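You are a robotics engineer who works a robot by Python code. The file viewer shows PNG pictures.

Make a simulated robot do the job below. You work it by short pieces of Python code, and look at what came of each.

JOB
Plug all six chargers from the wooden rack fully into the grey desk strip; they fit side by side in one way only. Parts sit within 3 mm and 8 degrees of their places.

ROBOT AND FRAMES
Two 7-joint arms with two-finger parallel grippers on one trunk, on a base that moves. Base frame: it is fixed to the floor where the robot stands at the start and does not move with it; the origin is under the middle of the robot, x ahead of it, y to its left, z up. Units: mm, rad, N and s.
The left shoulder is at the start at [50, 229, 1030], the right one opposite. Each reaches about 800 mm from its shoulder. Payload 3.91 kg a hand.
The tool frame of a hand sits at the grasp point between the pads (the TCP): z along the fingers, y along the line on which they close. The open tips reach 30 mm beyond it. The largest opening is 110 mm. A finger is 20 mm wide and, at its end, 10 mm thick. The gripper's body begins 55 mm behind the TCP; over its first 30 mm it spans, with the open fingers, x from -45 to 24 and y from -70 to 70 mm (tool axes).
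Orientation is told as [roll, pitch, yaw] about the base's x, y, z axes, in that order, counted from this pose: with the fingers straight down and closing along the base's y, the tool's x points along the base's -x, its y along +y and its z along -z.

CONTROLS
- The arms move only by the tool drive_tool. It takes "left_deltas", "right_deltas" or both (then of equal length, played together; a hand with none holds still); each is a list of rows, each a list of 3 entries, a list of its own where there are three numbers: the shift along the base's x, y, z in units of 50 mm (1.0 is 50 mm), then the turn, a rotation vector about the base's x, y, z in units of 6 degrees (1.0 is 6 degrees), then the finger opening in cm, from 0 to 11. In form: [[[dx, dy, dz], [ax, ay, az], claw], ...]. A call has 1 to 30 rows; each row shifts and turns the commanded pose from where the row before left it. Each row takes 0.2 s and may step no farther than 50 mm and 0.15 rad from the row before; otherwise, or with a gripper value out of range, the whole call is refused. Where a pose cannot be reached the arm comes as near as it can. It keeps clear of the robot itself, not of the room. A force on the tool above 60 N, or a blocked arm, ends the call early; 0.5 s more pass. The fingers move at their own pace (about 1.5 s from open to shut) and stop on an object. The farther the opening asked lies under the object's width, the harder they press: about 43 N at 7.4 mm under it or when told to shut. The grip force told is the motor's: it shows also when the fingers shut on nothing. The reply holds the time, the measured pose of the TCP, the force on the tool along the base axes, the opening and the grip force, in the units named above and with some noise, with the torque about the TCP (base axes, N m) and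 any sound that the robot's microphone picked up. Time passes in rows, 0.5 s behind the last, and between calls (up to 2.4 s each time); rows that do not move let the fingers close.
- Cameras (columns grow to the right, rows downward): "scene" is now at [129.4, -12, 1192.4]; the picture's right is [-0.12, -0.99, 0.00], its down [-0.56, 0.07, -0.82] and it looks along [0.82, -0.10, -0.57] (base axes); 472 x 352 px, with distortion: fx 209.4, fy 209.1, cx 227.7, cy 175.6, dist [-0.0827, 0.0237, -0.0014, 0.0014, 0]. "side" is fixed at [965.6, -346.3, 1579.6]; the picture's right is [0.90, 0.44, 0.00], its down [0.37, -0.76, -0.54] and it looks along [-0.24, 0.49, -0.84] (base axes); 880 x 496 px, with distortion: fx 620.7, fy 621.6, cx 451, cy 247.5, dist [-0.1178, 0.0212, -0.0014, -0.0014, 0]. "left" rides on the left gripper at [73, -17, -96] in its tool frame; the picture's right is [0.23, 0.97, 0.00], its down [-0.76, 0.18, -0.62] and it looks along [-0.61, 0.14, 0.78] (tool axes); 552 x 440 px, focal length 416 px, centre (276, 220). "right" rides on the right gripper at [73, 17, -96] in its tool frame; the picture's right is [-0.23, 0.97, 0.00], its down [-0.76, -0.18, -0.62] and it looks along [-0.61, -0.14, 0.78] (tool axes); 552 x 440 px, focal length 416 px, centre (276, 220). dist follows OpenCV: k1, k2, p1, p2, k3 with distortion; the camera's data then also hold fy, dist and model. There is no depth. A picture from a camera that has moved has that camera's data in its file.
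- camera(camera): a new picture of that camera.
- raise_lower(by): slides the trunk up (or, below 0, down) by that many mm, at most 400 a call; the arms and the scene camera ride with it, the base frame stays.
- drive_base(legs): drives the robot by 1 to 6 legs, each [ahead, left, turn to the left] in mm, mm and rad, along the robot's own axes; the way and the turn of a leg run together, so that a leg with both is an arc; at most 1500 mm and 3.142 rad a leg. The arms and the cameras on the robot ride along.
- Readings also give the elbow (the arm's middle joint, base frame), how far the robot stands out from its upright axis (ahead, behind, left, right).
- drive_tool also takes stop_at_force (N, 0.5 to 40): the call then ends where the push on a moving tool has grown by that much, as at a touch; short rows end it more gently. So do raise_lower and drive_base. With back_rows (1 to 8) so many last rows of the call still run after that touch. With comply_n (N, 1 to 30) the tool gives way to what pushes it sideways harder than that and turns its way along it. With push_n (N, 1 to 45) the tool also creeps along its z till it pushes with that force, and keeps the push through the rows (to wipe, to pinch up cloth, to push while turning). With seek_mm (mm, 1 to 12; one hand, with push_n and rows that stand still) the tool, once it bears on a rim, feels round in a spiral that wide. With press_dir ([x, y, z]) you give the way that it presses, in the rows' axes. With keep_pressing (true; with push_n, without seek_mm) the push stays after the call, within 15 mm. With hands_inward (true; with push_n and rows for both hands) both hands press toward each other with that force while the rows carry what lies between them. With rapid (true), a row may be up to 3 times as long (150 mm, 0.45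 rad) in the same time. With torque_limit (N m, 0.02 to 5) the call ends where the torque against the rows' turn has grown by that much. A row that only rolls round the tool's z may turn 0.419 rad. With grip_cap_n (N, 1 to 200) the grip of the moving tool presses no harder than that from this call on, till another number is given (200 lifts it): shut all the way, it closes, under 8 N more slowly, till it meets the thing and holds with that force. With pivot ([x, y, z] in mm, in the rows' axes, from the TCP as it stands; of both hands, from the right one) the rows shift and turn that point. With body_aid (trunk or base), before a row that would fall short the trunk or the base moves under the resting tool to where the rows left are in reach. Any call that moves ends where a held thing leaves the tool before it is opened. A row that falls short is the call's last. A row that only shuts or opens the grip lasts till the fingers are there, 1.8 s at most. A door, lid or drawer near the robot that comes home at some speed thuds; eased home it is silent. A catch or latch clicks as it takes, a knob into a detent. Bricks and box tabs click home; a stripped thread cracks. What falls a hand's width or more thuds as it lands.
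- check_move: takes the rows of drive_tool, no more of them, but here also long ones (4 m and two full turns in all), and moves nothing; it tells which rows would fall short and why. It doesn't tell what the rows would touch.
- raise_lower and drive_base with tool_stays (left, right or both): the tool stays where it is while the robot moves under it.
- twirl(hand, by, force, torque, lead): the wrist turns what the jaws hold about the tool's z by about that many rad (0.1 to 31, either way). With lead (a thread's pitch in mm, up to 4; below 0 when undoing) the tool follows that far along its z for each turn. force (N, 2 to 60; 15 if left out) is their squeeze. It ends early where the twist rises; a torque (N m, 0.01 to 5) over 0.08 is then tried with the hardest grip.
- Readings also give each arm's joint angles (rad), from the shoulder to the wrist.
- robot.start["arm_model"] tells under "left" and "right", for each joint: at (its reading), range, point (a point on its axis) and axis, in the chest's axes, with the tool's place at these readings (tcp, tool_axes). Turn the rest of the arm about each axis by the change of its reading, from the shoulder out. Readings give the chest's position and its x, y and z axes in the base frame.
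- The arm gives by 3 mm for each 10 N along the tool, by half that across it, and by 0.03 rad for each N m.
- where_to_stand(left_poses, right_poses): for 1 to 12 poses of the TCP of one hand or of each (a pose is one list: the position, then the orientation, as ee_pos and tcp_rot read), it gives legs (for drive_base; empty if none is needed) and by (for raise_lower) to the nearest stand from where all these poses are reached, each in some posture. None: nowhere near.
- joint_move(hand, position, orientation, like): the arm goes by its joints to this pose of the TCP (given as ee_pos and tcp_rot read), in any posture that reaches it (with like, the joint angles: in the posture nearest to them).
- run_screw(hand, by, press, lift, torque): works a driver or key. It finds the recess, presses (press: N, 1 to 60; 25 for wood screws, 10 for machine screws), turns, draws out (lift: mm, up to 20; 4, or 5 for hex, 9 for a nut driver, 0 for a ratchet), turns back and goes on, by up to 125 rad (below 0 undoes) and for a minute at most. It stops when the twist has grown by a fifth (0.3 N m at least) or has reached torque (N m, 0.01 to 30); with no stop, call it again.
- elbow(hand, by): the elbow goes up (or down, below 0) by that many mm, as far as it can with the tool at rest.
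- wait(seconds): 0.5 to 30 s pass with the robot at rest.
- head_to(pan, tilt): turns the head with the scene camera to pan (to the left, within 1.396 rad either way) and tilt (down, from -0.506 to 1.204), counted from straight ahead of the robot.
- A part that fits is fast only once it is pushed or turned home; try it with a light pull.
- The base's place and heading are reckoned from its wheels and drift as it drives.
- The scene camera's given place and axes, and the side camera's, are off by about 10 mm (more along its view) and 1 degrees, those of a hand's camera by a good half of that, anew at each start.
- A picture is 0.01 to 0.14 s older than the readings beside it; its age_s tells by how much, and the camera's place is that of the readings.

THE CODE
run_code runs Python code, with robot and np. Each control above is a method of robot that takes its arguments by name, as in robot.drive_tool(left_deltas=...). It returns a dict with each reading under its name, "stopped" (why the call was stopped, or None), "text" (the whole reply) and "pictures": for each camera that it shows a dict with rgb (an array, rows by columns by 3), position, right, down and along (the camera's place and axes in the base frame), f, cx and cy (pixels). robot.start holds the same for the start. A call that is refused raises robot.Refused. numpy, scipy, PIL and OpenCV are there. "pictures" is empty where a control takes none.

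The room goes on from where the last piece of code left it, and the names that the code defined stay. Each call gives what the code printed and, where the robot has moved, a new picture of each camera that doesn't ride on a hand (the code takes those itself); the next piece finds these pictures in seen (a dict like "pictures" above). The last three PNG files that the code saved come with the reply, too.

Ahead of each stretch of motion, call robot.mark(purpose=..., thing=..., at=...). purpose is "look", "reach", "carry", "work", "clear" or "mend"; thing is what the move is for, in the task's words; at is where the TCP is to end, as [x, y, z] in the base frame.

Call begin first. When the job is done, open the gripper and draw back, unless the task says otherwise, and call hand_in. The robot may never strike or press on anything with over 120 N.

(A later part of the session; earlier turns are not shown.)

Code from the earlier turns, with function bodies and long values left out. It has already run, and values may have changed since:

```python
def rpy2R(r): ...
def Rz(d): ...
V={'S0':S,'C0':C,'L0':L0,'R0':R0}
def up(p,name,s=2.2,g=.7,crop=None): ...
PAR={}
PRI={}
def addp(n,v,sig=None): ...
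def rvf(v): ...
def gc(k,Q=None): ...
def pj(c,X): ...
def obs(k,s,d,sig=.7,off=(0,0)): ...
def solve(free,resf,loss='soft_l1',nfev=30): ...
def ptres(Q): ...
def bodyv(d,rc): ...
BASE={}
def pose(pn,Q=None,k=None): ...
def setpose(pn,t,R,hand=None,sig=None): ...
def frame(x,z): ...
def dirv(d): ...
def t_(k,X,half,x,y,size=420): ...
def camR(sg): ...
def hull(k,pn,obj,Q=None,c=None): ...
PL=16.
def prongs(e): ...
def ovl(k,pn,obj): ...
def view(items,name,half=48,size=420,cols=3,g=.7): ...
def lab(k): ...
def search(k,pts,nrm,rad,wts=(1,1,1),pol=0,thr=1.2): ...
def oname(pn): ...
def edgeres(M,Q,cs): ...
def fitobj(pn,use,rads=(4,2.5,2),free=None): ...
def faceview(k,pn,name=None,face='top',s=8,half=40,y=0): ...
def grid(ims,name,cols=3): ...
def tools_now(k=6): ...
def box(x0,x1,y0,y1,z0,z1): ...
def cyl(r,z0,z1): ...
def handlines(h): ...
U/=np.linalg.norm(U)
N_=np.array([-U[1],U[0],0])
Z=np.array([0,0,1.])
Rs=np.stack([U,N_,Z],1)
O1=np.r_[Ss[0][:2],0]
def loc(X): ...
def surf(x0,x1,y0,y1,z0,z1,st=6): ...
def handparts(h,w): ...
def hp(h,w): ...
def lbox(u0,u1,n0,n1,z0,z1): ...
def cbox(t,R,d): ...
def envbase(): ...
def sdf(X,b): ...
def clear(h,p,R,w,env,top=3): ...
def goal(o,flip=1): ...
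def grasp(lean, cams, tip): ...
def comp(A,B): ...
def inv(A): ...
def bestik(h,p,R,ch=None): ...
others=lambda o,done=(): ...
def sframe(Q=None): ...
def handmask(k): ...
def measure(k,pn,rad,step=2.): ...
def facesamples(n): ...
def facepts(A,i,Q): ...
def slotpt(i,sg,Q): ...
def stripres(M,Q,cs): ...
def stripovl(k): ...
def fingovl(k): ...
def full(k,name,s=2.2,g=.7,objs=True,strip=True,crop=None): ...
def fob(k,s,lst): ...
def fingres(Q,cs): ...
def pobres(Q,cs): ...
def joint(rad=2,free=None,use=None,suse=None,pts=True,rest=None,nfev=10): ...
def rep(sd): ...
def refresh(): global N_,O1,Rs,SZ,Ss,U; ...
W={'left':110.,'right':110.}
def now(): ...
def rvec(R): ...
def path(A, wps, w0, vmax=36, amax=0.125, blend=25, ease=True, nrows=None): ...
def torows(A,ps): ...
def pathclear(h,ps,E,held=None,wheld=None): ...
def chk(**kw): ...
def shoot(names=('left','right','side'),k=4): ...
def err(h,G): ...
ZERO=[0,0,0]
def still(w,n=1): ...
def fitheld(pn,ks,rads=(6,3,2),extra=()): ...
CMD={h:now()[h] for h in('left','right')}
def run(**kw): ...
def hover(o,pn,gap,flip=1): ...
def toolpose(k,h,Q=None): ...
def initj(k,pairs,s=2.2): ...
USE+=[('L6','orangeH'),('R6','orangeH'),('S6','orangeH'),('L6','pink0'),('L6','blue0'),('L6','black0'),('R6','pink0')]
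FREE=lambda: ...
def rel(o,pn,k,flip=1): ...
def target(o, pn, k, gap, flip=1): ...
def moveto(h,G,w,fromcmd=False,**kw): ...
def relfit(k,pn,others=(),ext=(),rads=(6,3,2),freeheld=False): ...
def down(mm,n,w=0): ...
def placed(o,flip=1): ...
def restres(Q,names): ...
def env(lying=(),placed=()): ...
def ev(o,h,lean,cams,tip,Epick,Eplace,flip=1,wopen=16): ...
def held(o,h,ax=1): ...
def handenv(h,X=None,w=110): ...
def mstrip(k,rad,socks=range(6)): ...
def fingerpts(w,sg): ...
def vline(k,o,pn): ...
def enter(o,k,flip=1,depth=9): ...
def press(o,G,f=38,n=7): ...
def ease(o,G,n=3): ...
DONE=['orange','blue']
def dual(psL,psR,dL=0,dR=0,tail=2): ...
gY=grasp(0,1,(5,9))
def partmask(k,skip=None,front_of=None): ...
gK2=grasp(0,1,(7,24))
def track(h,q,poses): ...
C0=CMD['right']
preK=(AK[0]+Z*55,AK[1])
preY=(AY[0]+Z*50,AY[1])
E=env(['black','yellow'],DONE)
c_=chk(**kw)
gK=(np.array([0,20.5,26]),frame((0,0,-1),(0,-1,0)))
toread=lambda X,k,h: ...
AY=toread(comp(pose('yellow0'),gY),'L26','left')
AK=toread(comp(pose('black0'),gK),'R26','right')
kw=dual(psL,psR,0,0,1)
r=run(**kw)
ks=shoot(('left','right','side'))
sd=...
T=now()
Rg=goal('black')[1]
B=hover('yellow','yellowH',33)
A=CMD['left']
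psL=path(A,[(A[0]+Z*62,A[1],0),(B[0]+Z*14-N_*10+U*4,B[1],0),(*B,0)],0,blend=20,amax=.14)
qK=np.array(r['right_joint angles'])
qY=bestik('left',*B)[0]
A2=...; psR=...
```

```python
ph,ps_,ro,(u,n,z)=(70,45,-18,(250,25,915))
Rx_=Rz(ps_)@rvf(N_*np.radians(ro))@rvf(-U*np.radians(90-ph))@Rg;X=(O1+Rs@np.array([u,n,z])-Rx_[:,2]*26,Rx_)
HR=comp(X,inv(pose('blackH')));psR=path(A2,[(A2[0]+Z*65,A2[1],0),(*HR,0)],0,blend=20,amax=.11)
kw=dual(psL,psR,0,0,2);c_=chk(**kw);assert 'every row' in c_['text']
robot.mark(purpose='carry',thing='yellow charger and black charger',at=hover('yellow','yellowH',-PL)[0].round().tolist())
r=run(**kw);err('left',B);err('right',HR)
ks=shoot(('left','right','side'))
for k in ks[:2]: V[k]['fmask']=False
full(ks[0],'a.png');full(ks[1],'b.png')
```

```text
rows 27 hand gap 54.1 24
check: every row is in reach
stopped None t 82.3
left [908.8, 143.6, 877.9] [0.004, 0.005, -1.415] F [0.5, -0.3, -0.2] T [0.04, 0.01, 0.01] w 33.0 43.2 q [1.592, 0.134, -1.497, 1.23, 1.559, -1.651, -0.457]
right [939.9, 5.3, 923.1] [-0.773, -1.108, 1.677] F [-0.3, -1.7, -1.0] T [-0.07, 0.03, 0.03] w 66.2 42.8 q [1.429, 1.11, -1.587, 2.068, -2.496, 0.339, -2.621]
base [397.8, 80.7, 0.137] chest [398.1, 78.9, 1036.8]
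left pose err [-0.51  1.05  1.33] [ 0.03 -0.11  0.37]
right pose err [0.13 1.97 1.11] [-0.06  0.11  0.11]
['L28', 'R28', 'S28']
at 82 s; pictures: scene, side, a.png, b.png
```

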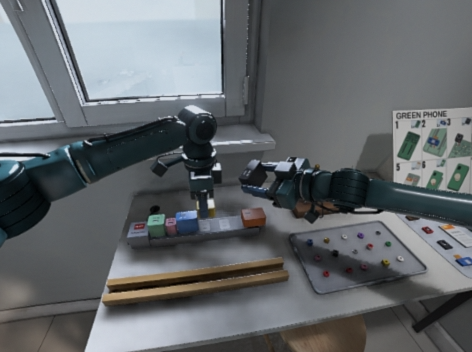

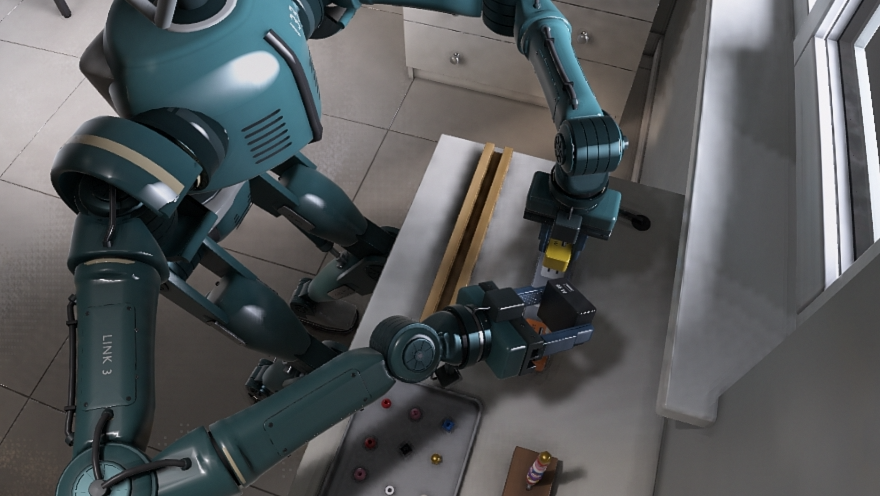

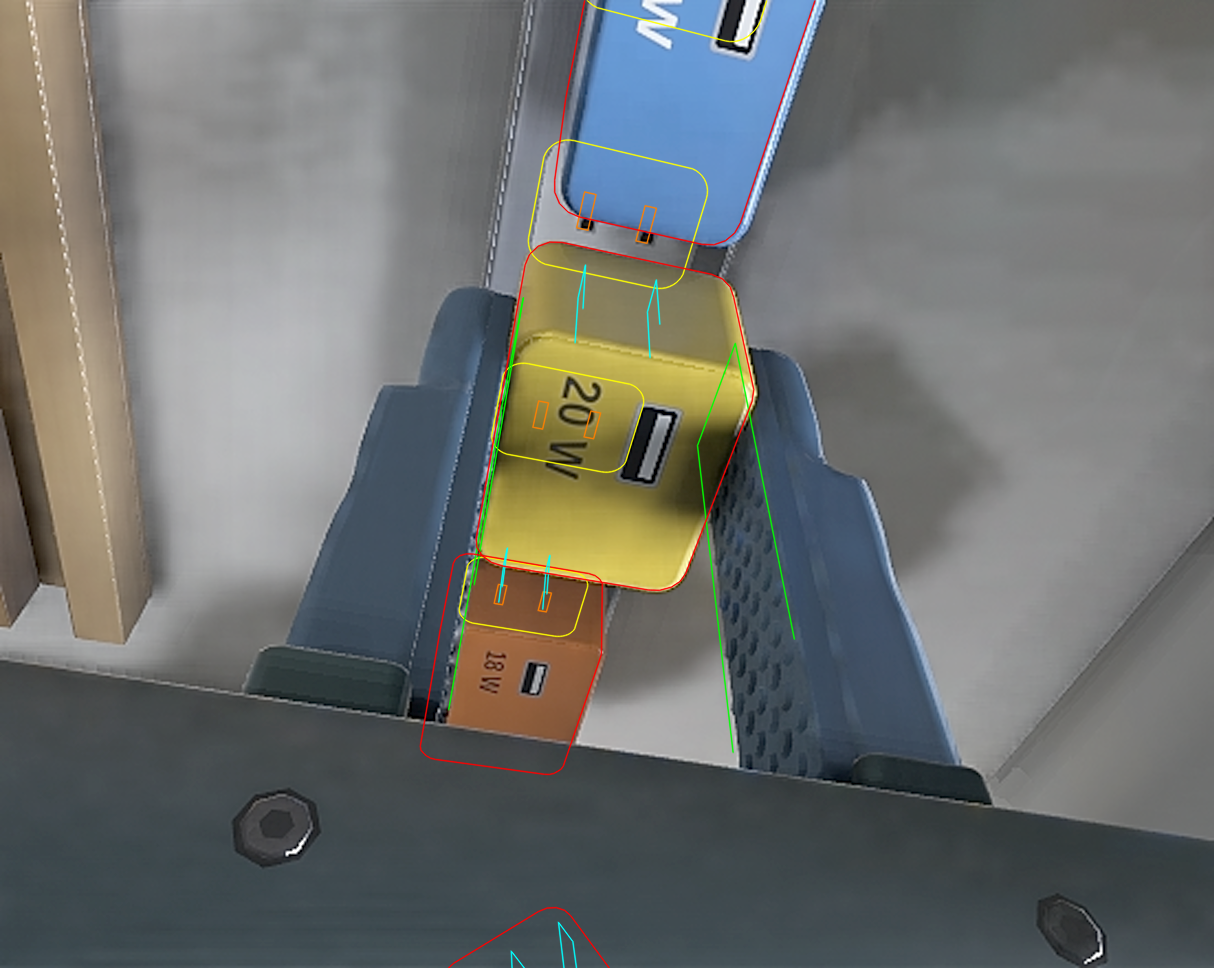

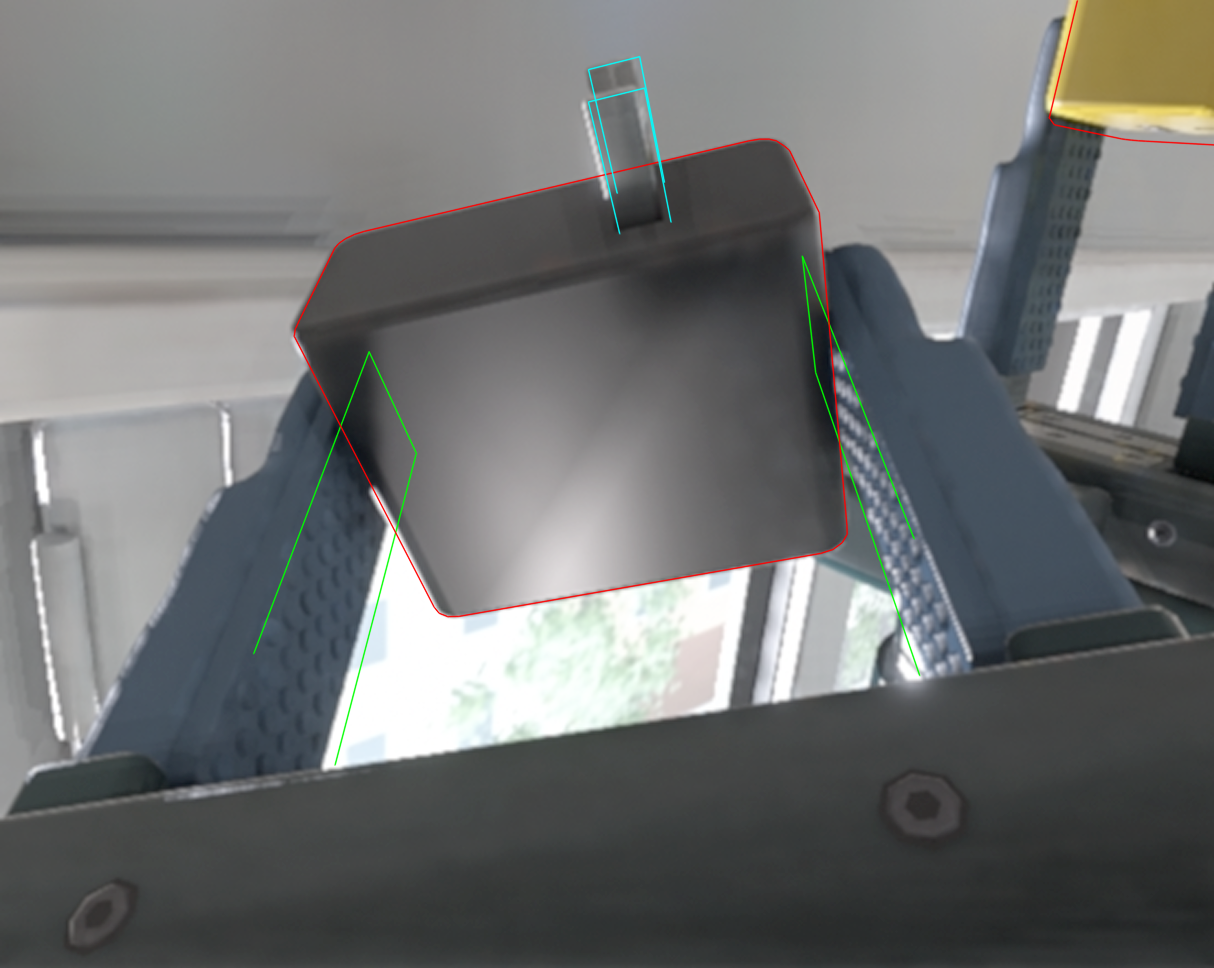

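```python
PAR['e_black'][0]=12.25
PRI['j_L28']=(np.zeros(6),np.array([1.2]*3+[.002]*3));PRI['blue1']=(PAR['blue1'].copy(),np.array([.3,.3,.3,.01,.01,.01]));V['S28']['nomask']=True
V['S28']['excl']=[np.array([[530,200],[590,200],[590,247],[530,236]])]
for rad in(4,2,2): sd=joint(rad,free=['yellowH','j_L28','blue1'],use=[('L28','yellowH'),('S28','yellowH'),('L28','blue1'),('S22','blue1'),('S16','blue1'),('L28','orange1')],suse=['L28'],pts=False,rest=['yellowH'])
rep(sd);rel('yellow','yellowH','L28')
full('L28','a.png',s=4.5,g=.8,crop=(190,0,400,340));view([('S28','yellowH')],'b.png',half=40,size=620,cols=1)
```

```text
[('L28', 'yellowH', 152, 0.58), ('S28', 'yellowH', 37, 0.5), ('L28', 'blue1', 89, 0.43), ('S22', 'blue1', 64, 0.41), ('S16', 'blue1', 64, 0.46), ('L28', 'orange1', 23, 0.22), ('L28', 'strip', 1, 0, 0.37)]
yellowH [-5.023 -0.048 38.789  0.001  0.001 -0.008] [0.2 0.1 0.2]
j_L28 [-0.054  0.029  0.741  0.001  0.002 -0.003] [0.3 0.4 0.5]
blue1 [901.359 187.695 790.761   0.005  -0.006   0.002] [0.1 0.2 0.2]
tips-socket (u,n,z) [-1.12 -0.69 34.68] rot about u,n,z [-0.34  0.29  0.2 ]
at 82 s; pictures: a.png, b.png
```

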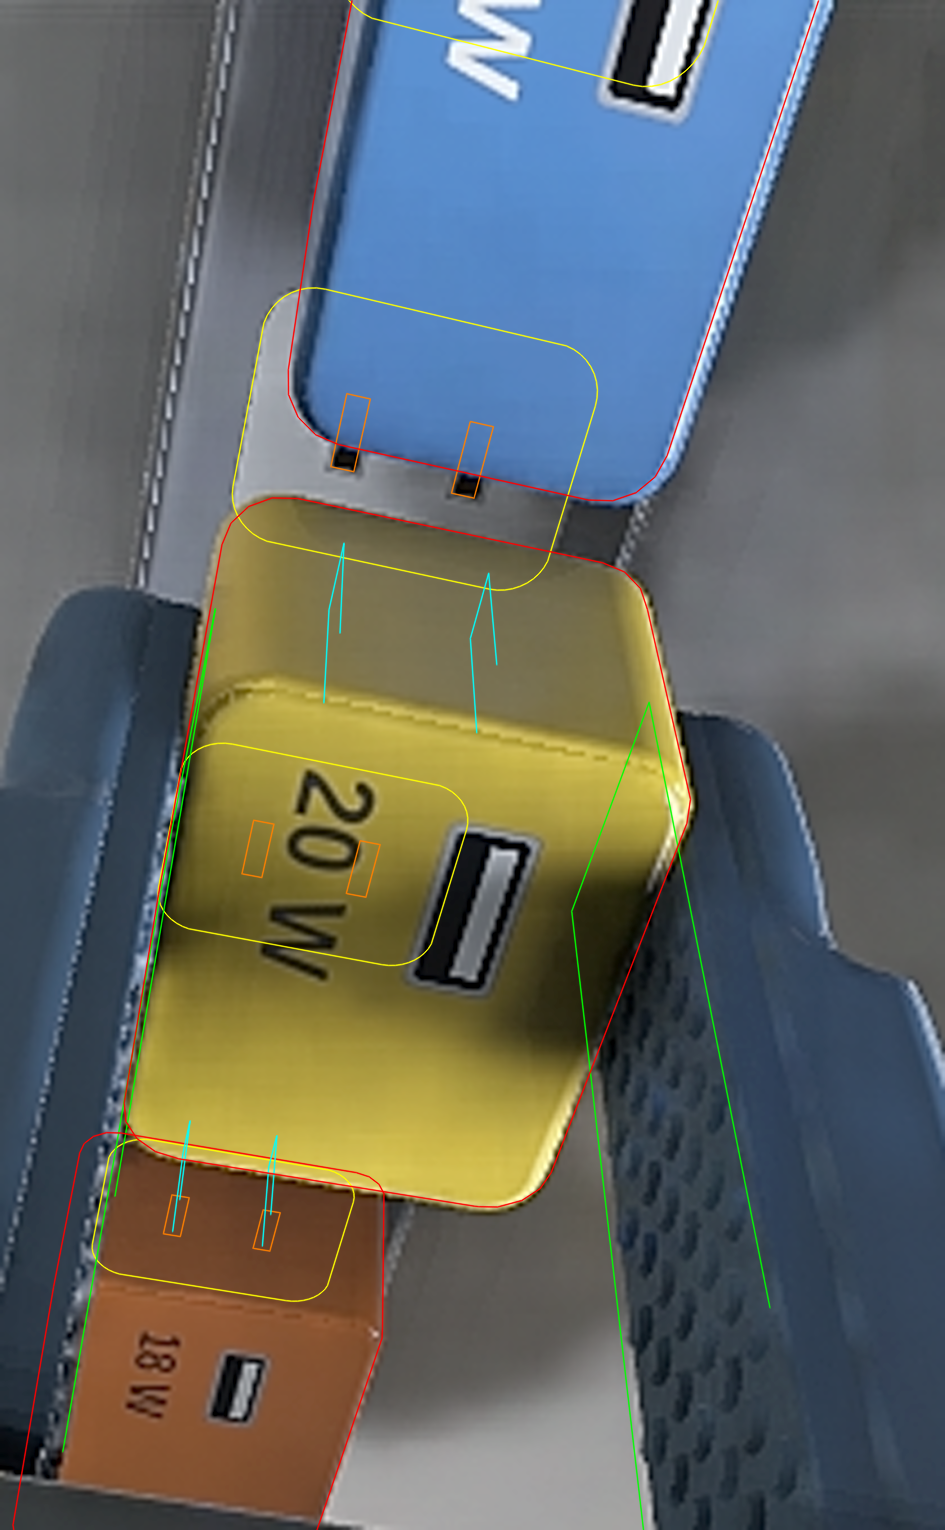

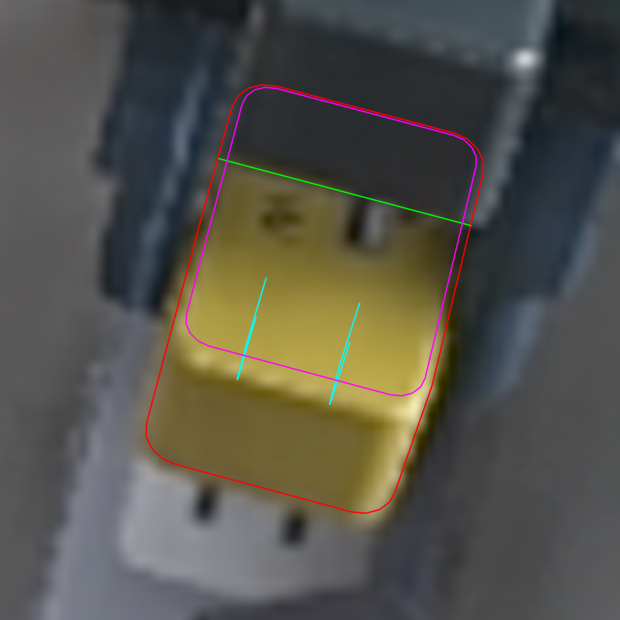

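```python
PAR['yellowH'][:3]+=np.array([-.55,0,.8]);rel('yellow','yellowH','L28')
CMD['left']=now()['left'];G=target('yellow','yellowH','L28',2.);G1=(G[0]+Z*30,G[1])
robot.mark(purpose='work',thing='yellow charger',at=(G[0]-Z*18).round().tolist())
r=run(left_deltas=moveto('left',G1,0,True,nrows=1,ease=False)+down(30,6)+down(4,2)+down(7,2),stop_at_force=9)
d=G[0][2]-2-now()['left'][0][2];print('depth',d)
if d>3.5: d,r=press('yellow',G,n=8)
ks=shoot(('left','side','scene'));k=ks[0];V[k]['fmask']=False
full(k,'a.png',g=.8);full(ks[2],'b.png',s=8,crop=(120,160,280,260))
```

```text
tips-socket (u,n,z) [-0.57 -0.69 33.88] rot about u,n,z [-0.34  0.29  0.2 ]
stopped None t 84.9
left [909.4, 142.4, 841.4] [0.005, 0.004, -1.425] F [-1.3, 0.0, 7.1] T [0.07, 0.07, 0.0] w 33.0 42.6 q [1.525, 0.133, -1.524, 1.227, 1.508, -1.597, -0.469]
right [938.4, 6.0, 925.0] [-0.778, -1.11, 1.68] F [-0.1, 0.0, -1.4] T [-0.02, 0.03, 0.0] w 66.2 43.5 q [1.429, 1.11, -1.587, 2.068, -2.498, 0.339, -2.621]
base [397.8, 80.7, 0.137] chest [396.9, 78.6, 1036.8]
depth 5.182596683172619
stopped None t 86.6
left [909.7, 143.2, 830.0] [0.011, 0.001, -1.425] F [-2.0, 3.9, 37.7] T [0.2, 0.4, -0.03] w 33.0 43.1 q [1.501, 0.131, -1.525, 1.222, 1.489, -1.578, -0.475]
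right [937.5, 4.7, 924.9] [-0.782, -1.109, 1.685] F [0.1, -0.6, -1.3] T [-0.05, 0.04, -0.01] w 66.2 43.3 q [1.428, 1.11, -1.587, 2.068, -2.499, 0.339, -2.62]
base [397.8, 80.7, 0.137] chest [394.7, 78.2, 1037.4]
  >> heard: snap
depth 15.74
['L29', 'S29', 'C29']
at 87 s; pictures: scene, side, a.png, b.png
```

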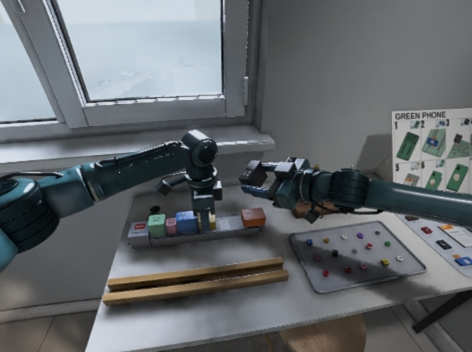

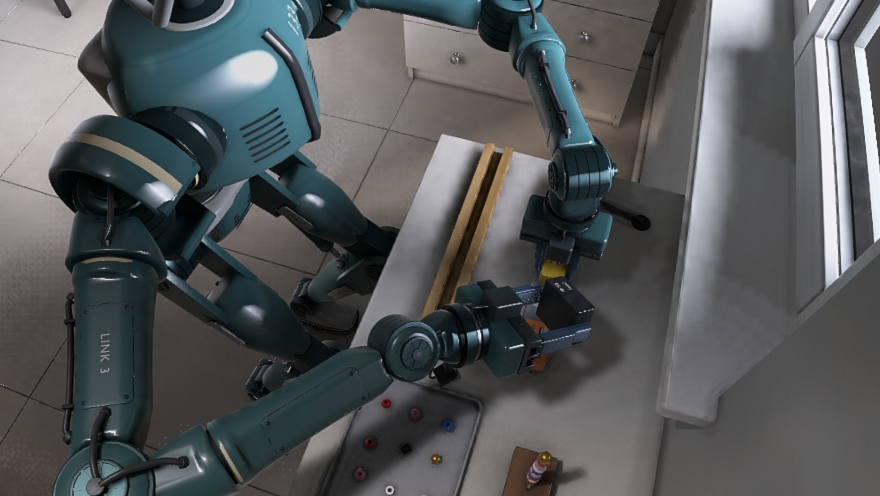

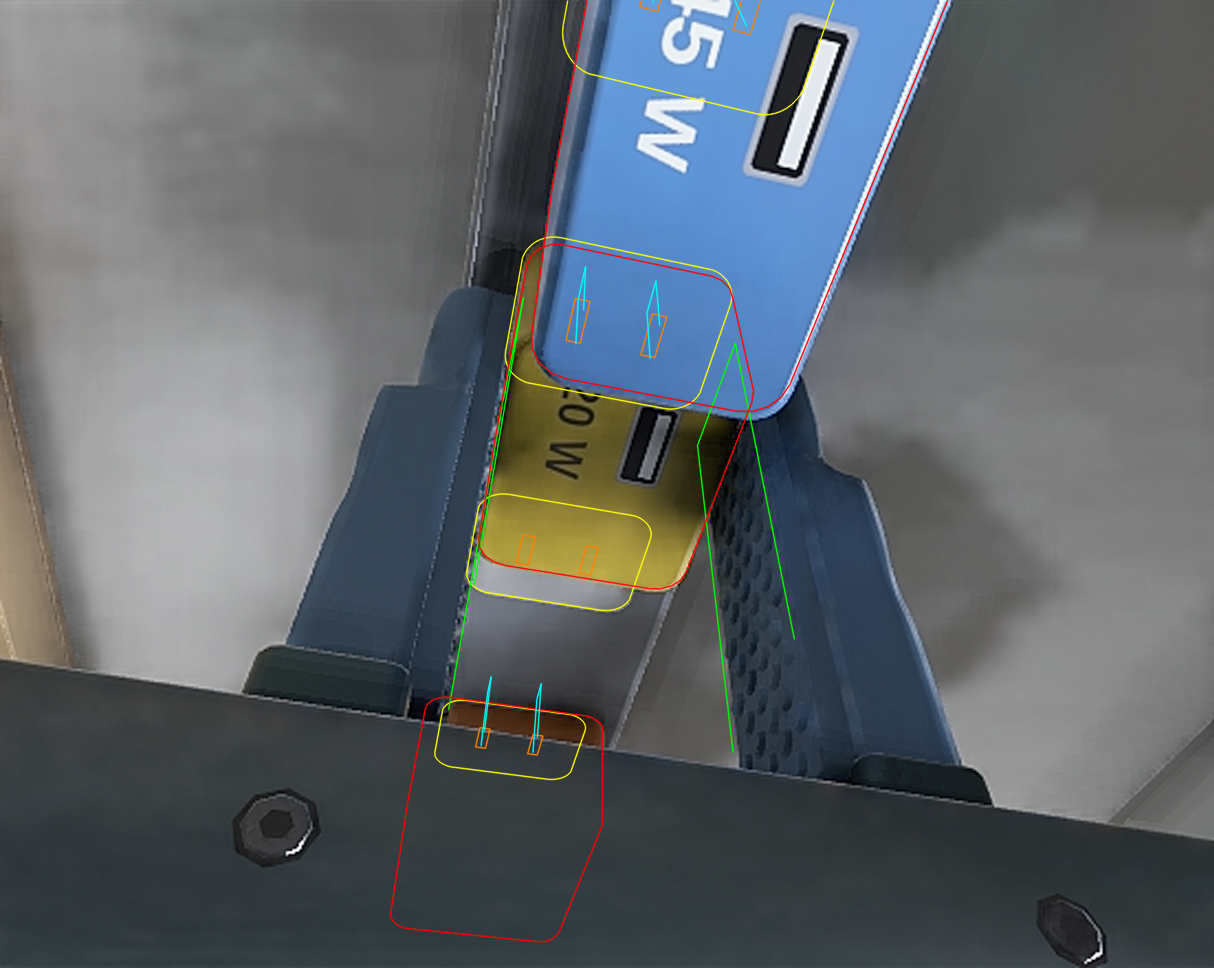

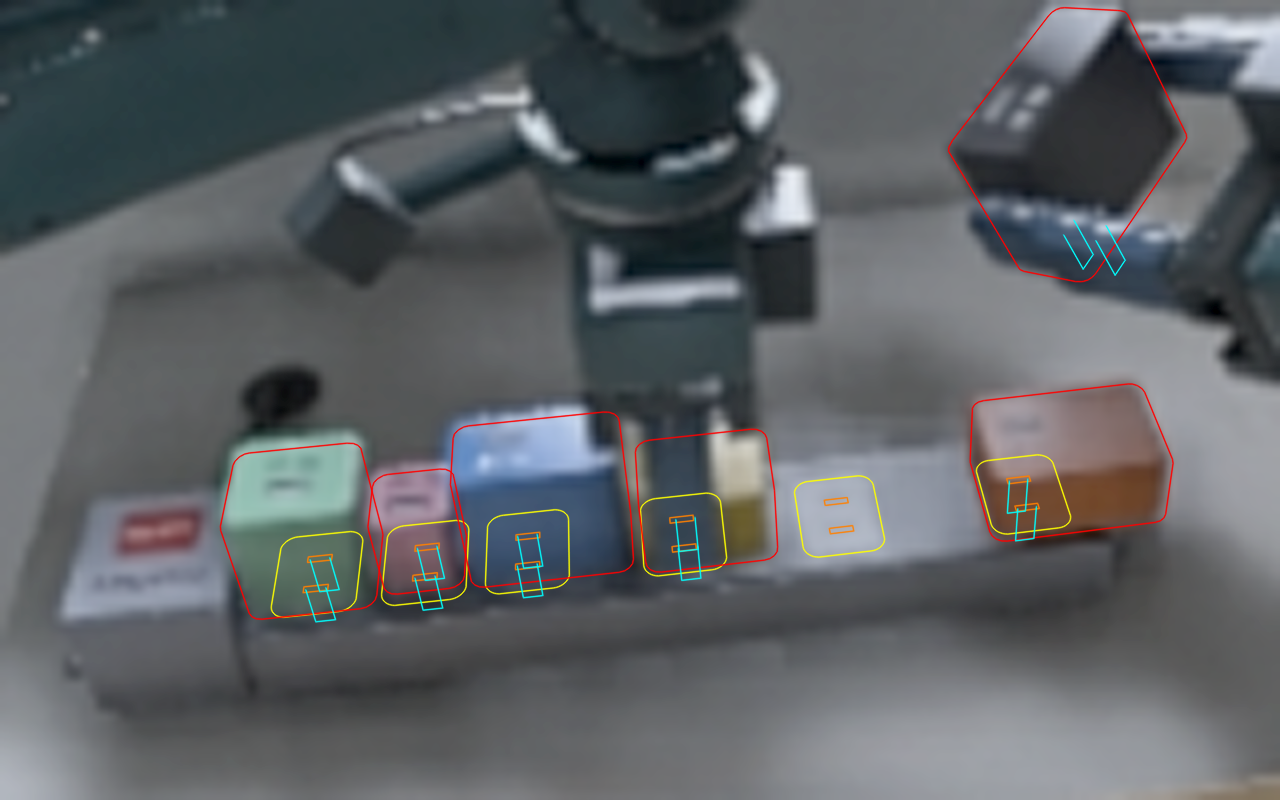

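```python
ease('yellow',G);placed('yellow');DONE.append('yellow')
T=now();CMD['right']=T['right'];X=comp(T['right'],pose('blackH'));gK2=grasp(0,1,(9,24));HL=comp(X,gK2);pre=(HL[0]-HL[1][:,2]*45,HL[1]);C0=CMD['left']
ps=path((C0[0]+Z,C0[1]),[(C0[0]+Z*70,C0[1],46),(pre[0]-HL[1][:,2]*8-U*45,pre[1],50),(*pre,50)],44,blend=25,vmax=32)
E=env([],DONE);E.update(handenv('right',w=68));E['blk']=cbox(*X,PAR['d_black'])
print(len(ps),pathclear('left',ps+[(*HL,48)],E));rows=[[[0,0,1/50],ZERO,4.4]]+torows((C0[0]+Z,C0[1]),ps)+still(50)
c_=chk(left_deltas=rows+torows(pre,[(*HL,48)]));assert 'every row' in c_['text']
robot.mark(purpose='reach',thing='black charger',at=HL[0].round().tolist())
r=run(left_deltas=rows);err('left',pre)
ks=shoot(('left','right','side'));V[ks[1]]['fmask']=False
full(ks[0],'a.png');full(ks[1],'b.png')
```

```text
stopped None t 87.4
left [909.8, 143.2, 830.0] [0.009, 0.001, -1.425] F [-0.1, 0.0, 1.5] T [-0.01, 0.03, 0.0] w 33.0 43.0 q [1.504, 0.136, -1.522, 1.236, 1.487, -1.583, -0.466]
right [939.8, 5.6, 923.1] [-0.774, -1.108, 1.677] F [0.9, 0.1, -1.8] T [-0.04, 0.03, 0.02] w 66.2 43.0 q [1.433, 1.11, -1.588, 2.068, -2.494, 0.34, -2.623]
base [397.9, 80.7, 0.136] chest [396.6, 79.2, 1035.9]
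13 [(6.7, ('finger', 'yellow*'), 0), (10.9, ('finger', 'blk'), 13), (11.9, ('finger', 'blue*'), 0), (14.6, ('finger', 'right_f1'), 13), (21.0, ('finger', 'strip'), 0), (33.3, ('finger', 'right_f2'), 13)]
check: every row is in reach
stopped None t 90.9
left [944.5, 57.5, 979.0] [-0.346, -0.308, -0.634] F [-1.0, 0.4, 0.6] T [-0.02, 0.0, 0.0] w 50.0 0.1 q [1.634, -0.014, -1.229, 0.935, 1.709, -1.524, 0.147]
right [939.9, 5.6, 923.0] [-0.774, -1.109, 1.677] F [0.4, 0.6, -1.7] T [-0.02, 0.01, 0.0] w 66.2 43.1 q [1.443, 1.112, -1.592, 2.07, -2.482, 0.342, -2.627]
base [397.8, 80.7, 0.137] chest [397.2, 78.5, 1034.1]
left pose err [ 1.72 -1.08  0.28] [ 0.29  0.05 -0.51]
['L30', 'R30', 'S30']
at 91 s; pictures: scene, side, a.png, b.png
```

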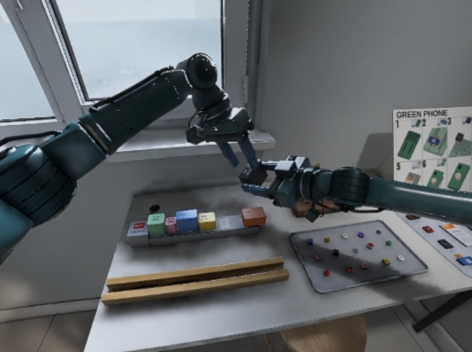

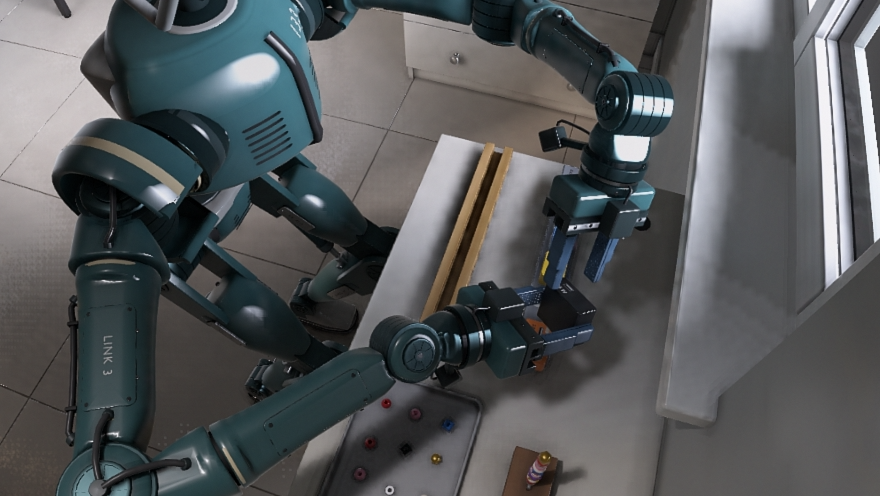

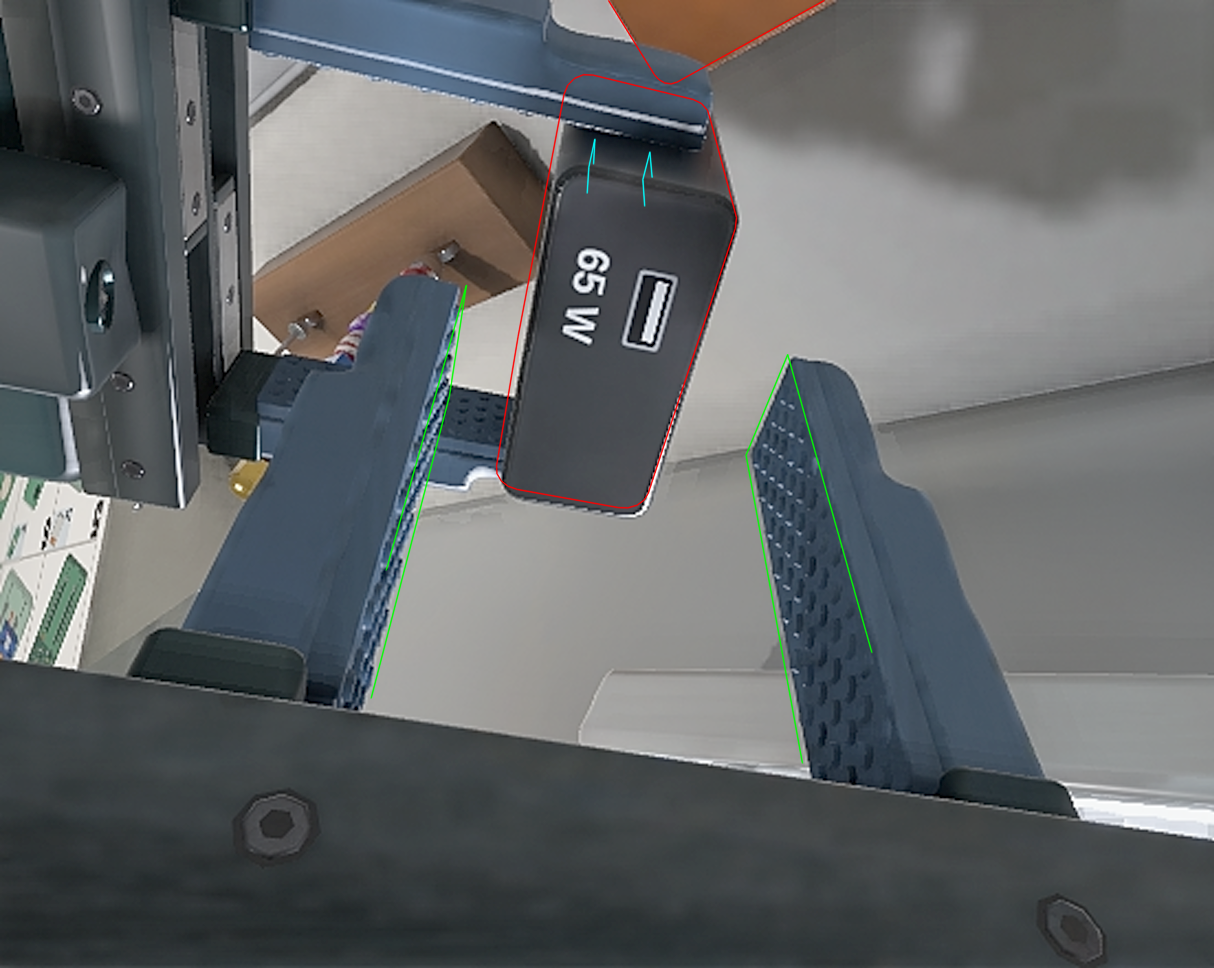

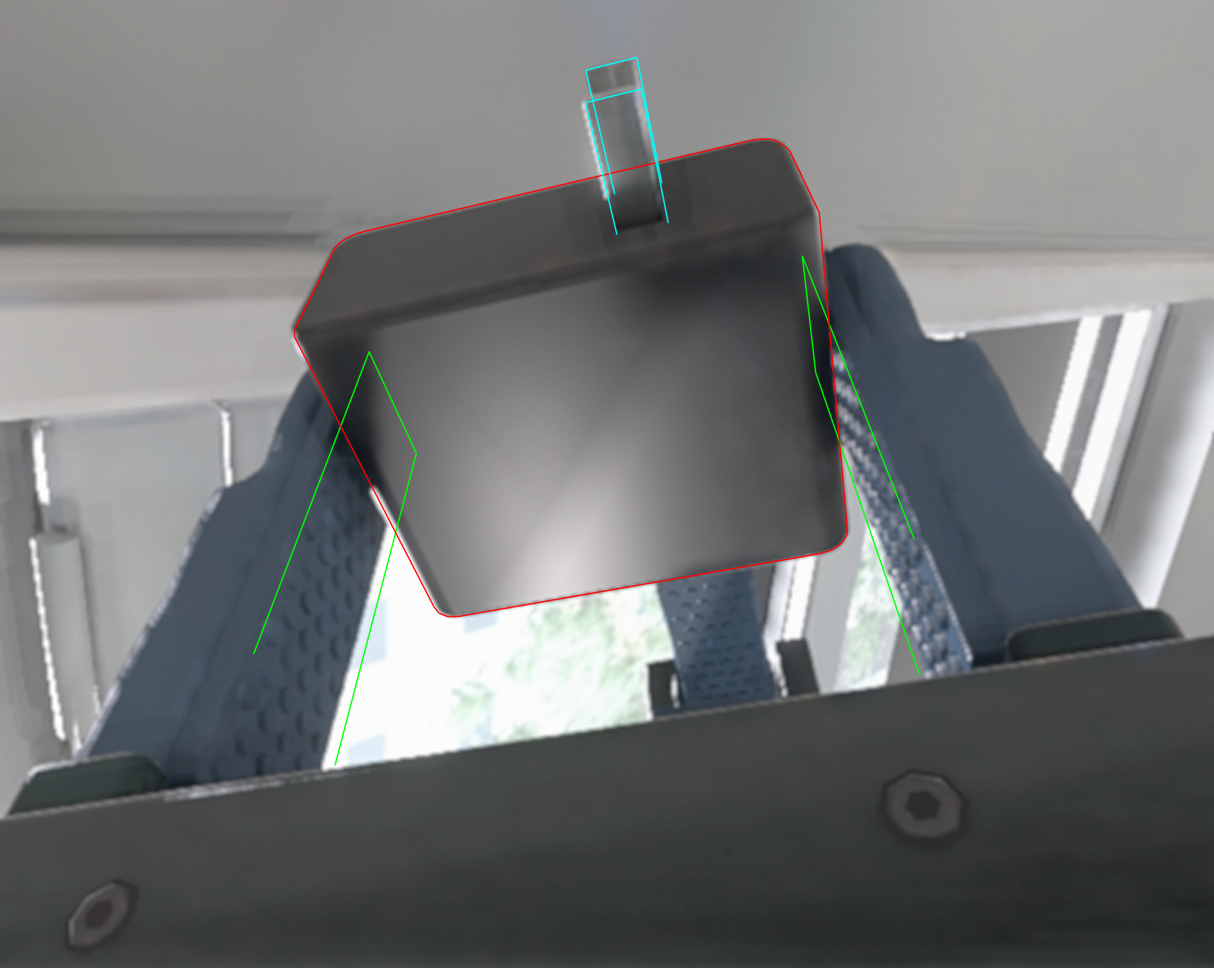

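```python
PRI['j_L30']=(np.zeros(6),np.array([1.5]*3+[.002]*3));V['L30']['excl']=[np.array([[540,0],[730,0],[720,155],[540,130]])/2.2]
for rad in(5,3,2): sd=joint(rad,free=['j_L30'],use=[('L30','blackH')],suse=[],pts=False,rest=['blackH'])
rep(sd);grid([faceview('L30','blackH',s=9,half=38)],'b.png',1)
HL=toread(comp(pose('blackH',None,'L30'),gK2),'L30','left');CMD['left']=now()['left'];C0=CMD['left']
r=run(left_deltas=torows(C0,path(C0,[(*HL,44)],50,vmax=18))+still(44)+still(0));err('left',HL)
ks=shoot(('left','right','side'))
for k in ks[:2]: V[k]['fmask']=False
full(ks[0],'a.png')
```

```text
[('L30', 'blackH', 96, 0.42)]
j_L30 [-1.886  1.64   3.179 -0.002  0.001 -0.001] [0.5 0.4 0.7]
stopped None t 92.9
left [945.8, 36.7, 933.5] [-0.349, -0.312, -0.622] F [-2.1, -2.0, 0.6] T [0.02, -0.03, 0.0] w 29.6 43.2 q [1.587, -0.042, -1.299, 0.934, 1.703, -1.431, 0.159]
right [940.8, 6.2, 923.0] [-0.77, -1.104, 1.67] F [2.6, 1.7, -2.3] T [-0.08, 0.07, -0.05] w 66.2 43.1 q [1.463, 1.11, -1.597, 2.07, -2.463, 0.353, -2.634]
base [397.8, 80.7, 0.137] chest [396.3, 77.5, 1029.5]
left pose err [-1.32 -0.54 -0.85] [0.04 0.15 0.12]
['L31', 'R31', 'S31']
at 93 s; pictures: scene, side, b.png, a.png
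```

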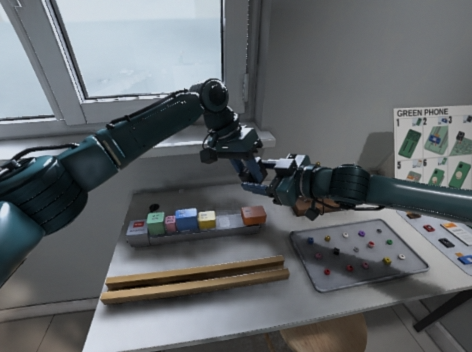

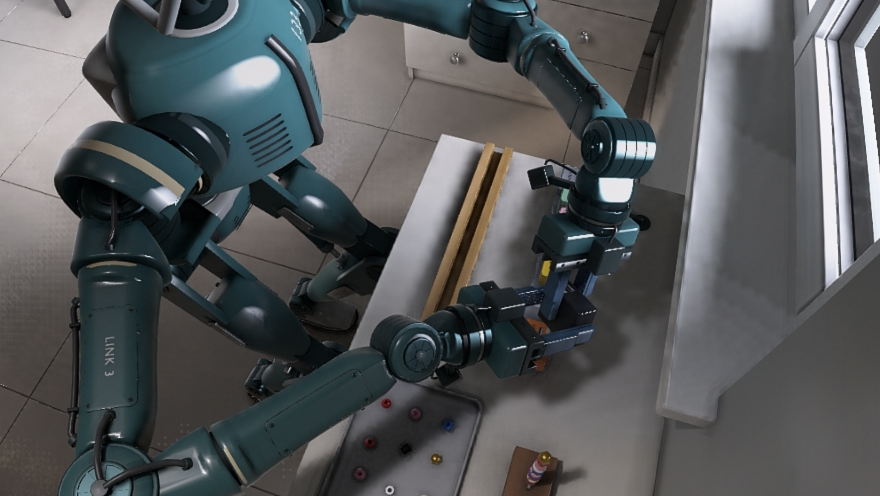

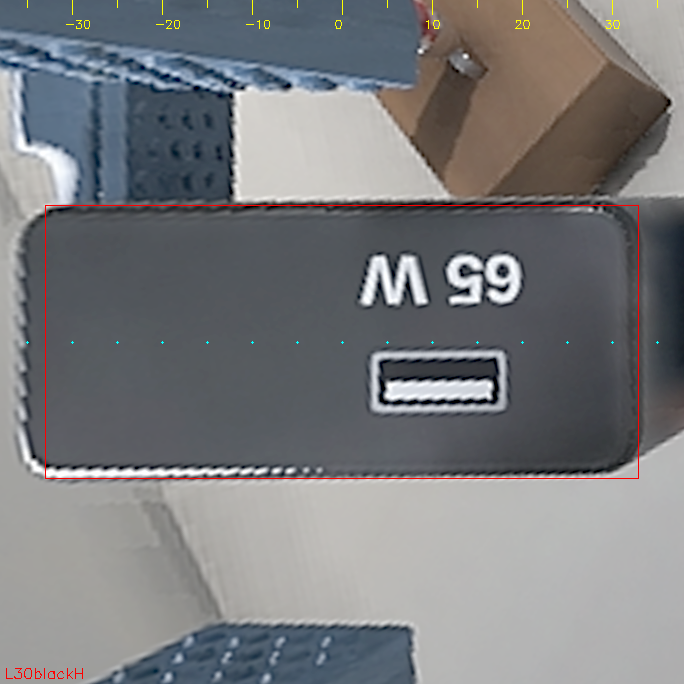

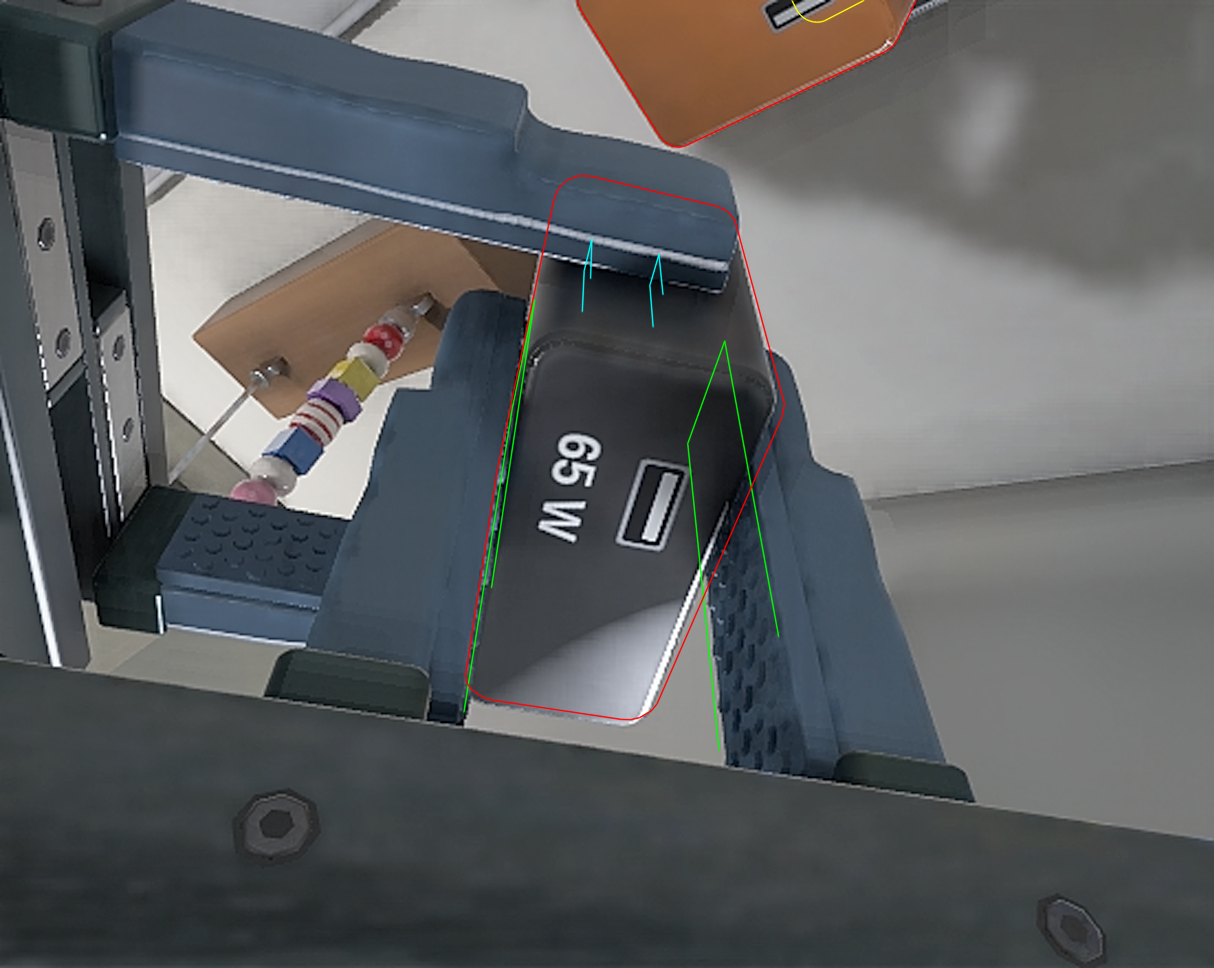

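```python
T=now();CMD['left']=T['left'];CMD['right']=T['right']
Xb=comp(T['right'],pose('blackH'));BASE['blackR']=BASE['blackH'];PAR['blackR']=PAR['blackH'].copy();PRI.pop('blackH')
for k in V:
    if 'objs' in V[k]: V[k]['objs']=['blackR' if o=='blackH' else o for o in V[k]['objs']]
setpose('blackH',*comp(inv(T['left']),Xb),hand='left');t,R=pose('blackH');PAR['blackH'][1]-=(t+R[:,2]*26)[1];PRI['blackH']=(PAR['blackH'].copy(),np.array([2,2,2,.01,.01,.01]));print(pose('blackH'))
A=CMD['left'];B=hover('black','blackH',18);C0=CMD['right']
psL=path(A,[(B[0]+Z*32,B[1],0),(*B,0)],0,blend=20,vmax=28,amax=.12)
park=(O1+Rs@np.array([395,-105,975.]),C0[1])
psR=[(*C0,88)]+path(C0,[(C0[0]-C0[1][:,2]*55,C0[1],90),(*park,90)],88,vmax=30,blend=15)
E=env([],DONE);print(len(psL),pathclear('left',psL,E,'blackH',34));E['blk']=cbox(*Xb,PAR['d_black']);print(len(psR),pathclear('right',psR,E))
kw=dual(psL,psR,5,0,2);c_=chk(**kw);assert 'every row' in c_['text']
robot.mark(purpose='carry',thing='black charger',at=hover('black','blackH',-PL)[0].round().tolist())
r=run(**kw);err('left',B)
ks=shoot(('left','side','scene'));V[ks[0]]['fmask']=False
full(ks[0],'a.png');view([(ks[1],'blackH'),(ks[2],'blackH')],'b.png',half=70,size=620,cols=2)
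```

```text
(array([-9.35 , -0.184, 49.069]), array([[ 1.   ,  0.004,  0.002],
       [ 0.004, -1.   ,  0.007],
       [ 0.002, -0.007, -1.   ]]))
10 [(5.6, ('held', 'yellow*'), 9), (8.3, ('held', 'orange*'), 9), (18.0, ('held', 'strip'), 9), (28.9, ('finger', 'yellow*'), 9), (43.9, ('finger', 'orange*'), 9), (47.8, ('held', 'blue*'), 8)]
9 [(12.8, ('finger', 'blk'), 0), (60.4, ('body', 'blk'), 0), (66.2, ('finger', 'pole'), 5), (68.0, ('body', 'pole'), 0), (70.5, ('finger', 'orange*'), 0), (117.5, ('cam', 'tray'), 5)]
rows 17 hand gap 24.4 0
check: right hand would fall short: row 6, 7, 8, 9 (row 6: joint 3, 7 at its end (1 is at the shoulder); short by 14.0 mm and 0.0 rad; another posture of the arm reaches the last pose; with body_aid the robot looks for a place from which the rows are in reach)
Traceback (most recent call last):
  File "code70", line 12, in <module>
    kw=dual(psL,psR,5,0,2);c_=chk(**kw);assert 'every row' in c_['text']
                                               ^^^^^^^^^^^^^^^^^^^^^^^^^
AssertionError
at 93 s; pictures: scene, side
```

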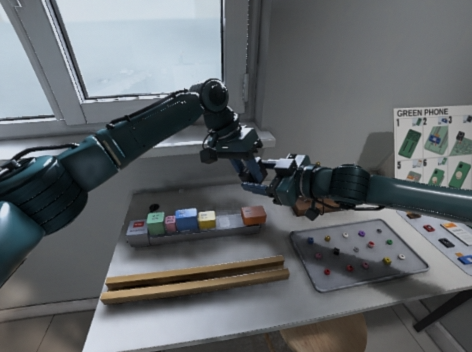

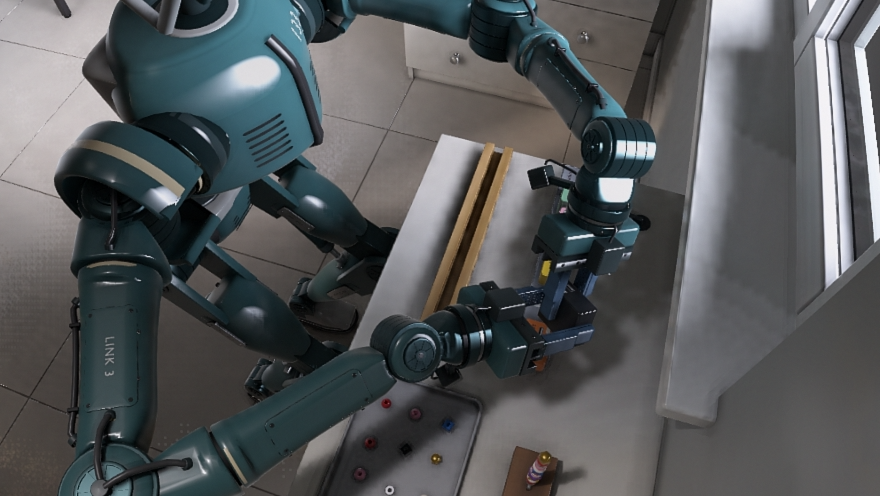

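```python
for rpy,pl in (((-0.1,-0.25,0.75),(385,-120,960)),((0,-0.3,0.5),(390,-120,965)),((-0.3,-0.4,0.7),(390,-110,965))):
    park=(O1+Rs@np.array(pl,float),rpy2R(rpy))
    psR=[(*C0,88)]+path(C0,[(C0[0]-C0[1][:,2]*52,C0[1],90),(*park,90)],88,vmax=30,blend=12)
    print(len(psR),pathclear('right',psR,E));kw=dual(psL,psR,5,0,2);c_=chk(**kw)
    if 'every row' in c_['text']: break
assert 'every row' in c_['text']
robot.mark(purpose='carry',thing='black charger',at=hover('black','blackH',-PL)[0].round().tolist())
r=run(**kw);err('left',B)
ks=shoot(('left','side','right'));V[ks[0]]['fmask']=False
full(ks[0],'a.png');view([(ks[1],'blackH'),(ks[2],'blackH')],'b.png',half=70,size=620,cols=2)
```

```text
13 [(12.8, ('finger', 'blk'), 0), (60.4, ('body', 'blk'), 0), (67.0, ('finger', 'pole'), 6), (68.0, ('body', 'pole'), 0), (70.5, ('finger', 'orange*'), 0), (130.3, ('finger', 'rack'), 8)]
rows 17 hand gap 24.4 0
check: every row is in reach
stopped None t 97.1
left [915.5, 92.9, 872.1] [0.01, -0.002, -1.401] F [-0.2, -0.1, 0.1] T [0.01, 0.02, 0.0] w 29.6 42.7 q [1.613, -0.028, -1.527, 1.066, 1.58, -1.621, -0.447]
right [830.3, -138.4, 960.3] [-0.094, -0.251, 0.755] F [0.2, -0.3, -0.1] T [0.02, 0.01, 0.0] w 90.1 0.0 q [2.007, 1.222, -1.658, 2.149, -1.438, 1.55, -2.81]
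base [397.8, 80.7, 0.137] chest [397.3, 77.5, 1030.1]
left pose err [ 0.55  1.73 -1.91] [-0.39 -0.19  0.22]
['L32', 'S32', 'R32']
at 97 s; pictures: scene, side, a.png, b.png
```

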